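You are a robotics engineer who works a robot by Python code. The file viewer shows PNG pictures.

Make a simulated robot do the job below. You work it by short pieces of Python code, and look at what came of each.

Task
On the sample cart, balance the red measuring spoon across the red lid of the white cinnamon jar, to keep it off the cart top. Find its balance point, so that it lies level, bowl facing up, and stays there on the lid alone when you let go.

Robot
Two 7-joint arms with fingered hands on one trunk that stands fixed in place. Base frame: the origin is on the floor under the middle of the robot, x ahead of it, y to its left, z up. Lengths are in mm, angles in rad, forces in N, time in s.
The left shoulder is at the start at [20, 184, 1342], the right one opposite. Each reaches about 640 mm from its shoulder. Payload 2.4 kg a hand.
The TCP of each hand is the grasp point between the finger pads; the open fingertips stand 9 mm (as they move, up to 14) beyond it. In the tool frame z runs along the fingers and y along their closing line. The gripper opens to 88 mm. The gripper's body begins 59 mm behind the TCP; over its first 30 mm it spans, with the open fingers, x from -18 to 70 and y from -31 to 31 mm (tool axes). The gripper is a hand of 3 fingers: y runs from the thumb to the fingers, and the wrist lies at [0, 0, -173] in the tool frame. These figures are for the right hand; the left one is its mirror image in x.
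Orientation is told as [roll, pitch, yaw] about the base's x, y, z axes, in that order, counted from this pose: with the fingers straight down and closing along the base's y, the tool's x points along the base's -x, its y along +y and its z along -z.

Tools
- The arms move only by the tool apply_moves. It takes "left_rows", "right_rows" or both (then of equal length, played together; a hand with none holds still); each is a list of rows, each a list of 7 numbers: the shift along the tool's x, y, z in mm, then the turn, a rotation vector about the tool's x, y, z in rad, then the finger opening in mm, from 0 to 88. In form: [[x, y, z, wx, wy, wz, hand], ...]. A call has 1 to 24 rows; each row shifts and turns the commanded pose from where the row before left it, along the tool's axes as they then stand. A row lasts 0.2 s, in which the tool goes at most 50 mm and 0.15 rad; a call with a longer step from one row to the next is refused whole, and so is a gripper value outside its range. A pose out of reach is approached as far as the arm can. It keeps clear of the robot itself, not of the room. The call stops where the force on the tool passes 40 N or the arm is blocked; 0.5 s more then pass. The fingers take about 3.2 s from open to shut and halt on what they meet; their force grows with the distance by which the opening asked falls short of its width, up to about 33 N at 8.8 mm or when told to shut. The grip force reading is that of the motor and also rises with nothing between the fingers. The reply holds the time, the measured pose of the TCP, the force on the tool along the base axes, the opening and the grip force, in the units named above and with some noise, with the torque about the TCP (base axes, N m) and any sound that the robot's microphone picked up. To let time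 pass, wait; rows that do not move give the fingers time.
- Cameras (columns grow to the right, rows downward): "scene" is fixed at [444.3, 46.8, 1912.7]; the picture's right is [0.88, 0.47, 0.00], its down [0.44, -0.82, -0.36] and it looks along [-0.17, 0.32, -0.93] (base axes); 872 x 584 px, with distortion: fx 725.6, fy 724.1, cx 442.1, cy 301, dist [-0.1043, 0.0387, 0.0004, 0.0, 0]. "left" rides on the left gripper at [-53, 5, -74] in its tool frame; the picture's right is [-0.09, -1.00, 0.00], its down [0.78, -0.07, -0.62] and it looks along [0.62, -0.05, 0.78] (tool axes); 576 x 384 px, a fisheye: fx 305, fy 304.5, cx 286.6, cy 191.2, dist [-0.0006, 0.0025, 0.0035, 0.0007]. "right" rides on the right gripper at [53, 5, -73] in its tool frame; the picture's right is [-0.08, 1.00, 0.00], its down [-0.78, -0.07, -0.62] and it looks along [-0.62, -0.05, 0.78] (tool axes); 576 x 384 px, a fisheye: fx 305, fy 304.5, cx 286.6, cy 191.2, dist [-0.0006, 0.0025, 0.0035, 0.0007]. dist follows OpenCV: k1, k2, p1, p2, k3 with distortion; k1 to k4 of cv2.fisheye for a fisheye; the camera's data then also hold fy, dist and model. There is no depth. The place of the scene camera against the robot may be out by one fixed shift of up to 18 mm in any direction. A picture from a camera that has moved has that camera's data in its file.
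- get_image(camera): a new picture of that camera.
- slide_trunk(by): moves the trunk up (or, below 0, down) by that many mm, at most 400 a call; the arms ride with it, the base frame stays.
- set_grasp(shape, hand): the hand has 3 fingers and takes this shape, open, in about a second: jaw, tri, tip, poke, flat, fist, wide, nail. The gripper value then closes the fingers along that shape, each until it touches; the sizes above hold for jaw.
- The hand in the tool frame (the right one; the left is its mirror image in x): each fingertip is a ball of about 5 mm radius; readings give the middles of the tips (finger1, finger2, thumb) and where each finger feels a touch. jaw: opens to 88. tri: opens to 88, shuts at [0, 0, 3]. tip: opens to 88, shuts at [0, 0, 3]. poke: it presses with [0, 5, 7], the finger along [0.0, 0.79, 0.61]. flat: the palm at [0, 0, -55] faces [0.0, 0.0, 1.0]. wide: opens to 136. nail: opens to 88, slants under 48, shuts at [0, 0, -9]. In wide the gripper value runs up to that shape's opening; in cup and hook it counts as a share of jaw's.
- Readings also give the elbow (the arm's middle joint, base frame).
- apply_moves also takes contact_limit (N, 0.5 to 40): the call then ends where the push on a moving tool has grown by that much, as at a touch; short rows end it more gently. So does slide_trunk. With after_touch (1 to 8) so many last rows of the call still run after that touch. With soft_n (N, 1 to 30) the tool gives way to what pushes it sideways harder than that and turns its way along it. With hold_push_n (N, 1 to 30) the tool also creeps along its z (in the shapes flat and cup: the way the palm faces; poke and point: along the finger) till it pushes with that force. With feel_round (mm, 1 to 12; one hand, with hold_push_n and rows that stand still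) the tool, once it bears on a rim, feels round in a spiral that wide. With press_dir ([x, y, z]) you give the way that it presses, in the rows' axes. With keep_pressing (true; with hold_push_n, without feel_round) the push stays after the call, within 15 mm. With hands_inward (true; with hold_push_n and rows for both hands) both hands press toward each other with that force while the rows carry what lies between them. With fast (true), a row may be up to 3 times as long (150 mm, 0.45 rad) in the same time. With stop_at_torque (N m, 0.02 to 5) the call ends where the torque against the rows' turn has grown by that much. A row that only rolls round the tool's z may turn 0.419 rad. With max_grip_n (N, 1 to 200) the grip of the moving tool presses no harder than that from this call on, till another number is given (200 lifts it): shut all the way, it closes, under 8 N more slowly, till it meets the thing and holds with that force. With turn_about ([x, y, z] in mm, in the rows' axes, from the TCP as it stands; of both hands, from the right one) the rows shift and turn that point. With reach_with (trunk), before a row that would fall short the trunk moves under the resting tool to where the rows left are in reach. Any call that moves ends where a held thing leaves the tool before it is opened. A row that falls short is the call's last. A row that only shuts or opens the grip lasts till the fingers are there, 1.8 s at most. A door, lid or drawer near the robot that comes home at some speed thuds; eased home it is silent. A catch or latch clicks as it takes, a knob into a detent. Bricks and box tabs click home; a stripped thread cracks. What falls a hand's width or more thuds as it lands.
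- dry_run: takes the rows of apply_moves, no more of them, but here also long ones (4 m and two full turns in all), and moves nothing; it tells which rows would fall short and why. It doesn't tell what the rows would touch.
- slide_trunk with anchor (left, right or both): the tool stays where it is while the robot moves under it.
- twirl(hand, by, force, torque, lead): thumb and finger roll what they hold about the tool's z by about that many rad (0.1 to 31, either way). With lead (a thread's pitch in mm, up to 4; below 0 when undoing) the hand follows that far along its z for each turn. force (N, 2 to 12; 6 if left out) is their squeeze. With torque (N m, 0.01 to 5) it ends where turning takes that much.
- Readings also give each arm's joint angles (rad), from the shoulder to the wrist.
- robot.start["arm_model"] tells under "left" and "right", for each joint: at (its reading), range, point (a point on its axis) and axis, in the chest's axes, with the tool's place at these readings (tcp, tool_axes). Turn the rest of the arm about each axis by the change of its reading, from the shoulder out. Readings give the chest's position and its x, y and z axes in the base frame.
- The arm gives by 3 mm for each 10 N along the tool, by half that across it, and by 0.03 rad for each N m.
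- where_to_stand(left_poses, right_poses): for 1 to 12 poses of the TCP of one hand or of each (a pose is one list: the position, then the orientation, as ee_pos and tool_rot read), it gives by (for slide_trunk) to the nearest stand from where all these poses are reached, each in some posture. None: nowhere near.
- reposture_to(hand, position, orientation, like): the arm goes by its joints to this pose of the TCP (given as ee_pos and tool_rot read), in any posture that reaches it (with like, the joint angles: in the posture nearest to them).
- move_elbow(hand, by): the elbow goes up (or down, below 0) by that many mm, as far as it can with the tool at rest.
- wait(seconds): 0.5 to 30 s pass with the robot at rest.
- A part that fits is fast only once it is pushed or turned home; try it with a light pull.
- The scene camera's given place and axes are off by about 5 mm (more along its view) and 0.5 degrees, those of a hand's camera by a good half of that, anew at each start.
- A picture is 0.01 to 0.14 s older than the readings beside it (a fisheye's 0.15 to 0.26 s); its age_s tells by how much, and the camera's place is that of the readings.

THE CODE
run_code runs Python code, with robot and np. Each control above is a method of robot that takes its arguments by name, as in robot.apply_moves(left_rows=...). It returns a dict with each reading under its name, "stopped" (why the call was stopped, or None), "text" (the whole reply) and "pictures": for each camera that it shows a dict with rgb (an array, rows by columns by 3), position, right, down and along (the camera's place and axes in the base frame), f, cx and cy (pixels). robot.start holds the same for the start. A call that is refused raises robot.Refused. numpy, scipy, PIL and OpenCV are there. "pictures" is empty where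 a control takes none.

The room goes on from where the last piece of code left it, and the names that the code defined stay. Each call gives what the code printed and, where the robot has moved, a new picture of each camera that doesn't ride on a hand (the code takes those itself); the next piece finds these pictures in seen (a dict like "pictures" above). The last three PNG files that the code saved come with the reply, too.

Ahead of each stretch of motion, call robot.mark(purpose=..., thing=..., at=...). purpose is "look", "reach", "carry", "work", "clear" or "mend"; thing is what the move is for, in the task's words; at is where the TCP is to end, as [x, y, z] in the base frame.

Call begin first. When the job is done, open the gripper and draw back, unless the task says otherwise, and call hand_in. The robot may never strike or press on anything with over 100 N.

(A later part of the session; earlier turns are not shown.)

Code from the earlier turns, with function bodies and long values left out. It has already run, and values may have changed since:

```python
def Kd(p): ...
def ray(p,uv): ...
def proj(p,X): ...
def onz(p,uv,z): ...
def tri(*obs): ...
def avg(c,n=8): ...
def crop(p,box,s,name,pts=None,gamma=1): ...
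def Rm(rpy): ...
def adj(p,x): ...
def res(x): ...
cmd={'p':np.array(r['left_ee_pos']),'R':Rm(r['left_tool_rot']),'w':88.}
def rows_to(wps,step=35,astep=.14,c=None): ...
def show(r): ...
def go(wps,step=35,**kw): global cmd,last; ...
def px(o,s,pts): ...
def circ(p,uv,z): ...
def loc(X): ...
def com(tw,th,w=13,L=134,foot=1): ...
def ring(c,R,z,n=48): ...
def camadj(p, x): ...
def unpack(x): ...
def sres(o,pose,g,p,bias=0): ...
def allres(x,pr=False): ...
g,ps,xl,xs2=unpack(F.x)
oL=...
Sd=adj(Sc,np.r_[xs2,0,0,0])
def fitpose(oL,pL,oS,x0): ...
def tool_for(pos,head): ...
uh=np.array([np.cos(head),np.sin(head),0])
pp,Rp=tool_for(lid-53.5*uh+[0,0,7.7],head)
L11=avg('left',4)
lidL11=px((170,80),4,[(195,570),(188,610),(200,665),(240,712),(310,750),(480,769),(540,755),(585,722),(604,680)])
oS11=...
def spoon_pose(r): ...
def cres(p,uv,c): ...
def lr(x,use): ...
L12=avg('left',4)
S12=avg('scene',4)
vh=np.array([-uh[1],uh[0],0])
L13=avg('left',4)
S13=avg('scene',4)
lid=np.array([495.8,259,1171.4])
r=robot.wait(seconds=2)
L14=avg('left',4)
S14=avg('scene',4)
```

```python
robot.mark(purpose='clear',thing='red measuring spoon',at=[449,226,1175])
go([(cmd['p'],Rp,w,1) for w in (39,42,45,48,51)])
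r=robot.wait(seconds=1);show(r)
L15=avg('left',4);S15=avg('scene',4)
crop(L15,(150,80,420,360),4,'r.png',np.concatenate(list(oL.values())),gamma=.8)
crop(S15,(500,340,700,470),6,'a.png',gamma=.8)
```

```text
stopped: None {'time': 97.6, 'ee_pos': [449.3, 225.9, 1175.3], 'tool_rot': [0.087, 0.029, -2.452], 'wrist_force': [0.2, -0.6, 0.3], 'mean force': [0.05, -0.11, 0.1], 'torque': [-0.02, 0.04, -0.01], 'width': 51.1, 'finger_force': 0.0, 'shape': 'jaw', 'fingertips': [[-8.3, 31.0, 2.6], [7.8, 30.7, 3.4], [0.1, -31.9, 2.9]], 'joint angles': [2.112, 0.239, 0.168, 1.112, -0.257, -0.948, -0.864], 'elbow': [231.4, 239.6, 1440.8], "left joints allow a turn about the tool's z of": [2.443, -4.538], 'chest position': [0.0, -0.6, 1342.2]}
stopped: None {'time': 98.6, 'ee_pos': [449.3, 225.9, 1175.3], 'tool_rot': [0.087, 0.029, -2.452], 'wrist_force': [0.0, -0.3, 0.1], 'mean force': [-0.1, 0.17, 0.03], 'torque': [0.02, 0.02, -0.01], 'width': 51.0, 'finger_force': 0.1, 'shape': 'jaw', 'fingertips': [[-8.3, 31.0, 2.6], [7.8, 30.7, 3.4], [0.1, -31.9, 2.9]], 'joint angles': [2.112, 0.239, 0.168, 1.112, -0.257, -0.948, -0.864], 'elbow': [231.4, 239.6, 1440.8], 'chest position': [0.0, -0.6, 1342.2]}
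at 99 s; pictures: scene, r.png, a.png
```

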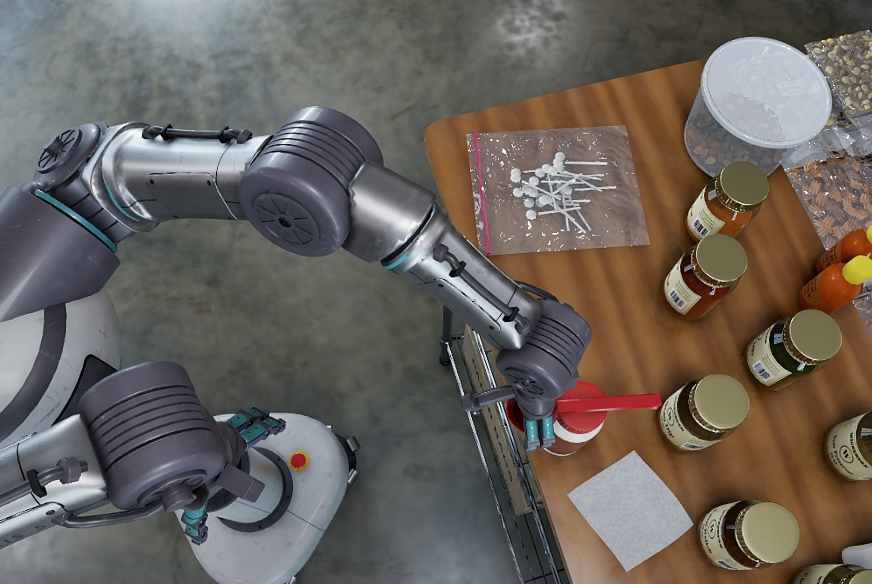

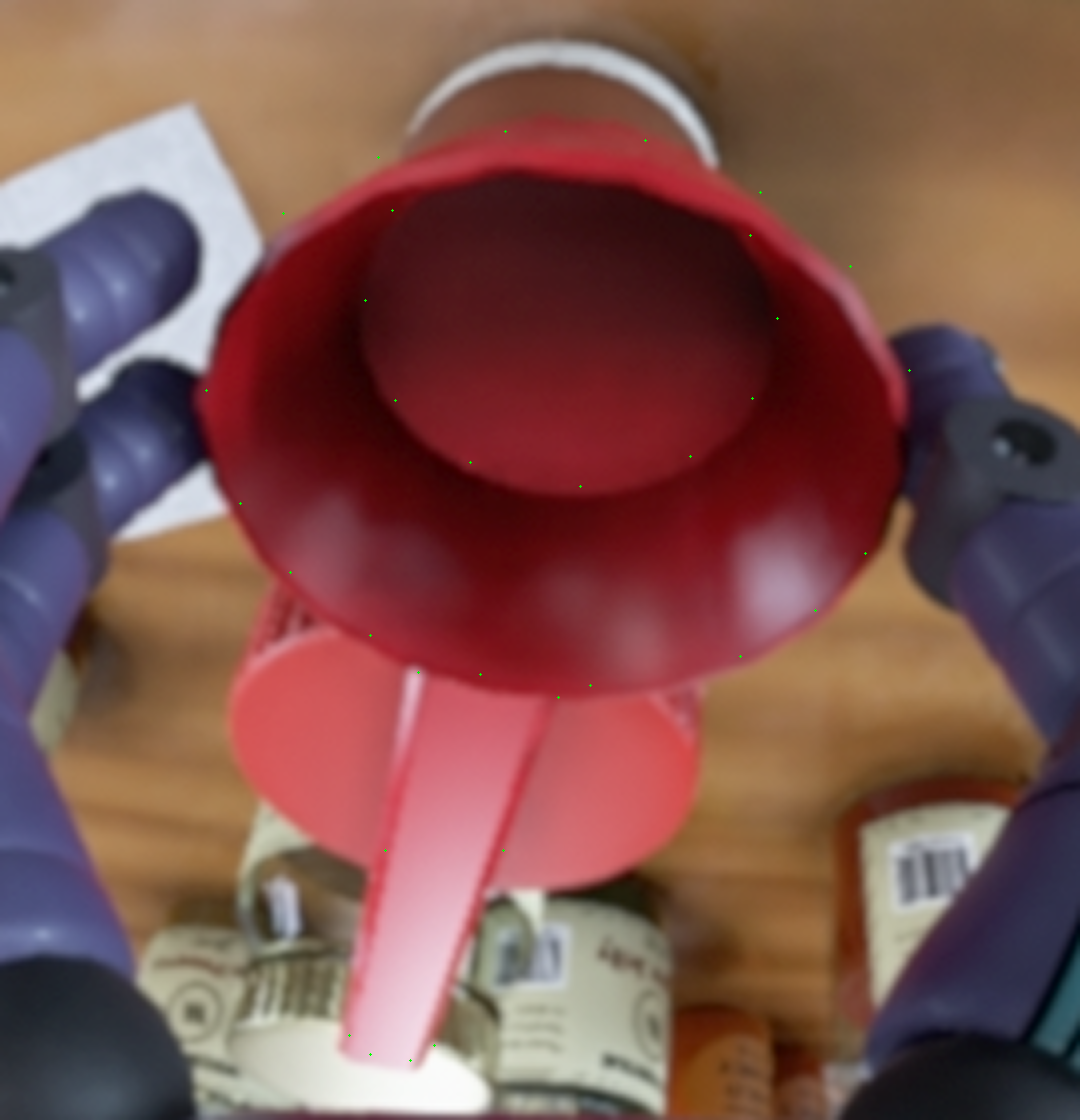

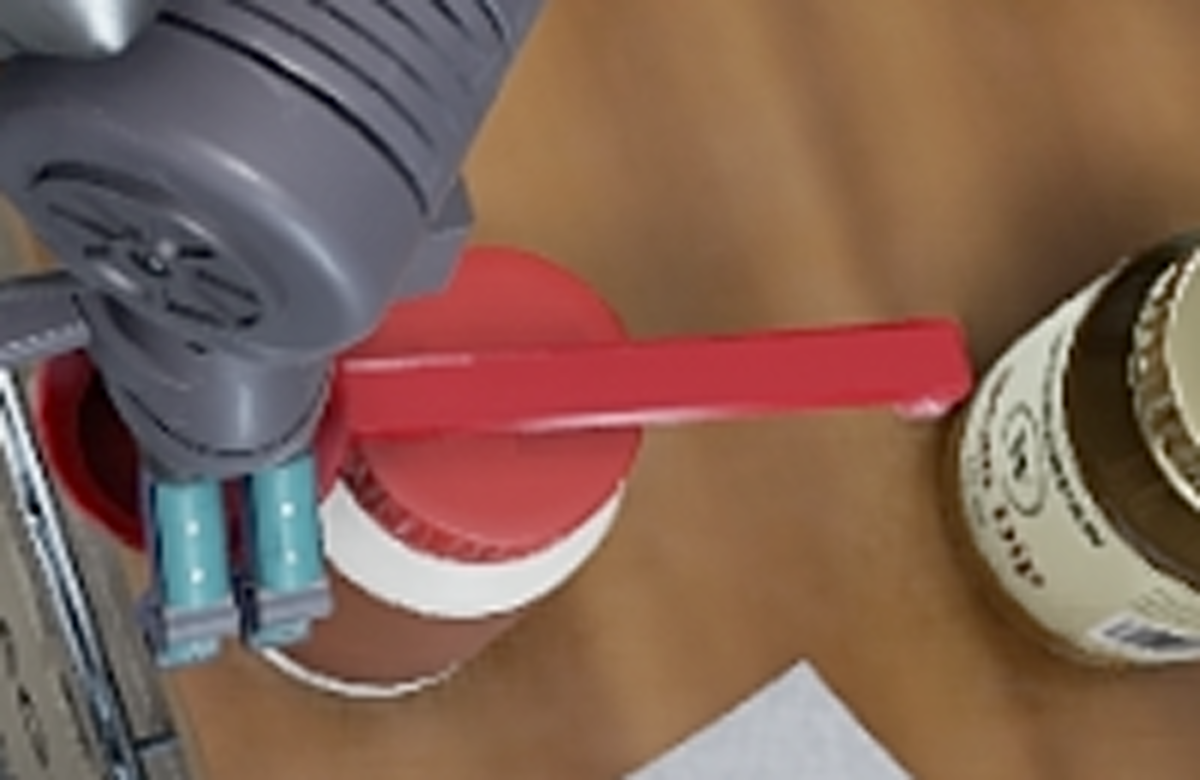

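```python
robot.mark(purpose='clear',thing='red measuring spoon',at=[370,250,1290])
p0=cmd['p'].copy()
go([(p0,Rp,76,1),(p0-4*uh+[0,0,15],Rp,80,2),(p0-15*uh+[0,0,45],Rp,84,2),([370,250,1290],Rp,88,4)])
r=robot.wait(seconds=.5);S16=avg('scene',3);L16a=avg('left',2)
r=robot.wait(seconds=6)
L16=avg('left',4);S17=avg('scene',3)
print(np.abs(S17['rgb'][380:460,500:680].astype(float)-S16['rgb'][380:460,500:680]).mean(),[l for l in (last['text']+r['text']).split('\n') if 'sound' in l or 'heard' in l])
crop(L16,(0,0,576,384),2,'l.png',gamma=.8)
crop(S17,(490,340,690,470),6,'a.png',gamma=.8)
```

```text
stopped: None {'time': 101.7, 'ee_pos': [369.0, 249.6, 1289.6], 'tool_rot': [0.089, 0.03, -2.454], 'wrist_force': [-0.7, 0.5, 0.6], 'torque': [-0.02, -0.02, -0.01], 'width': 87.9, 'finger_force': 0.0, 'shape': 'jaw', 'fingertips': [[-8.0, 49.9, 3.8], [7.9, 50.4, 3.6], [0.2, -50.1, 2.6]], 'joint angles': [2.679, 0.328, 0.056, 1.564, -0.3, -1.052, -0.85], 'elbow': [145.9, 258.5, 1532.7], "left joints allow a turn about the tool's z of": [2.618, -4.712], 'chest position': [-0.2, -0.6, 1342.2]}
0.48993055555555554 []
at 108 s; pictures: scene, l.png, a.png
```

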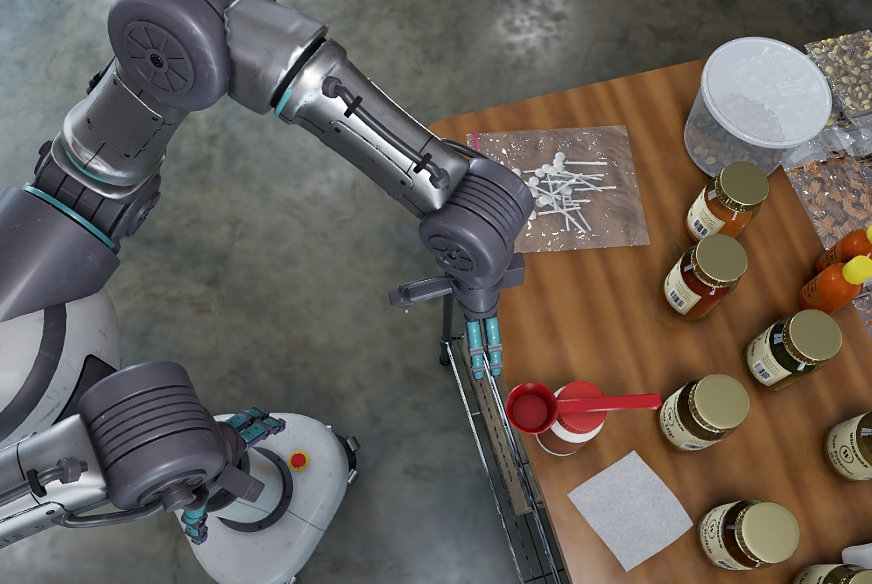

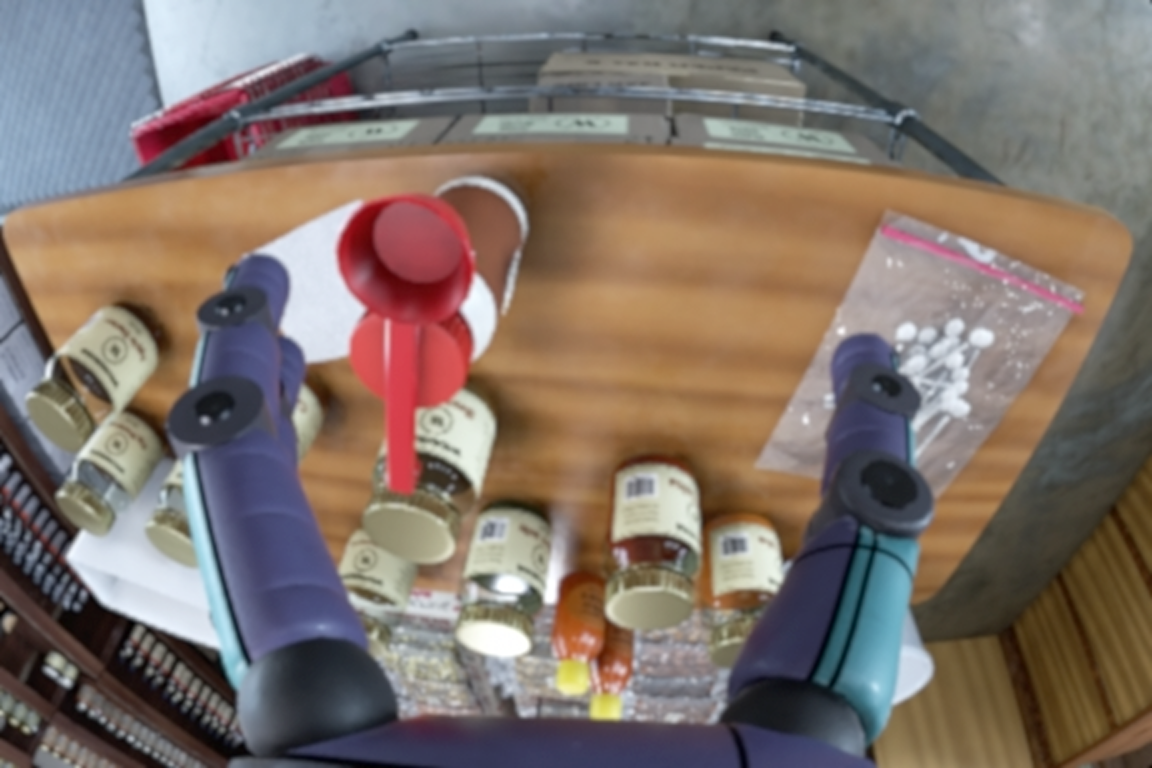

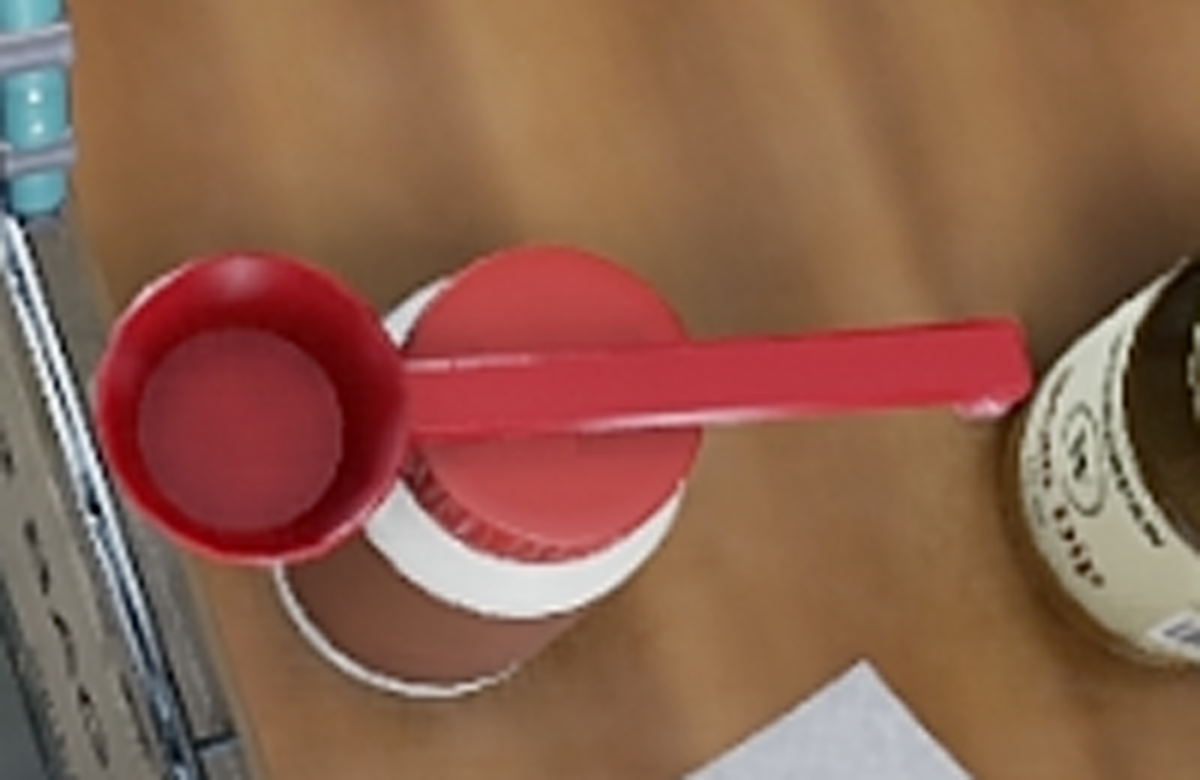

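```python
b=tri((Sd,px((490,340),6,(252,407))),(camadj(L16,xl),(202.5,129.3)));e=tri((Sd,px((490,340),6,(1027,355))),(camadj(L16,xl),(201,246)))
print(b,e,np.degrees(np.arctan2(e[0][2]+2.7-b[0][2],133)))
```

```text
(array([ 451.4,  230.5, 1174.6]), [0.3, 0.3]) (array([ 566.3,  302.9, 1174. ]), [1.0, 1.0]) 0.9045950337327461
at 108 s; pictures: none, as the robot has not moved
```

Request:
hand_in()

```text
Handed in.
```

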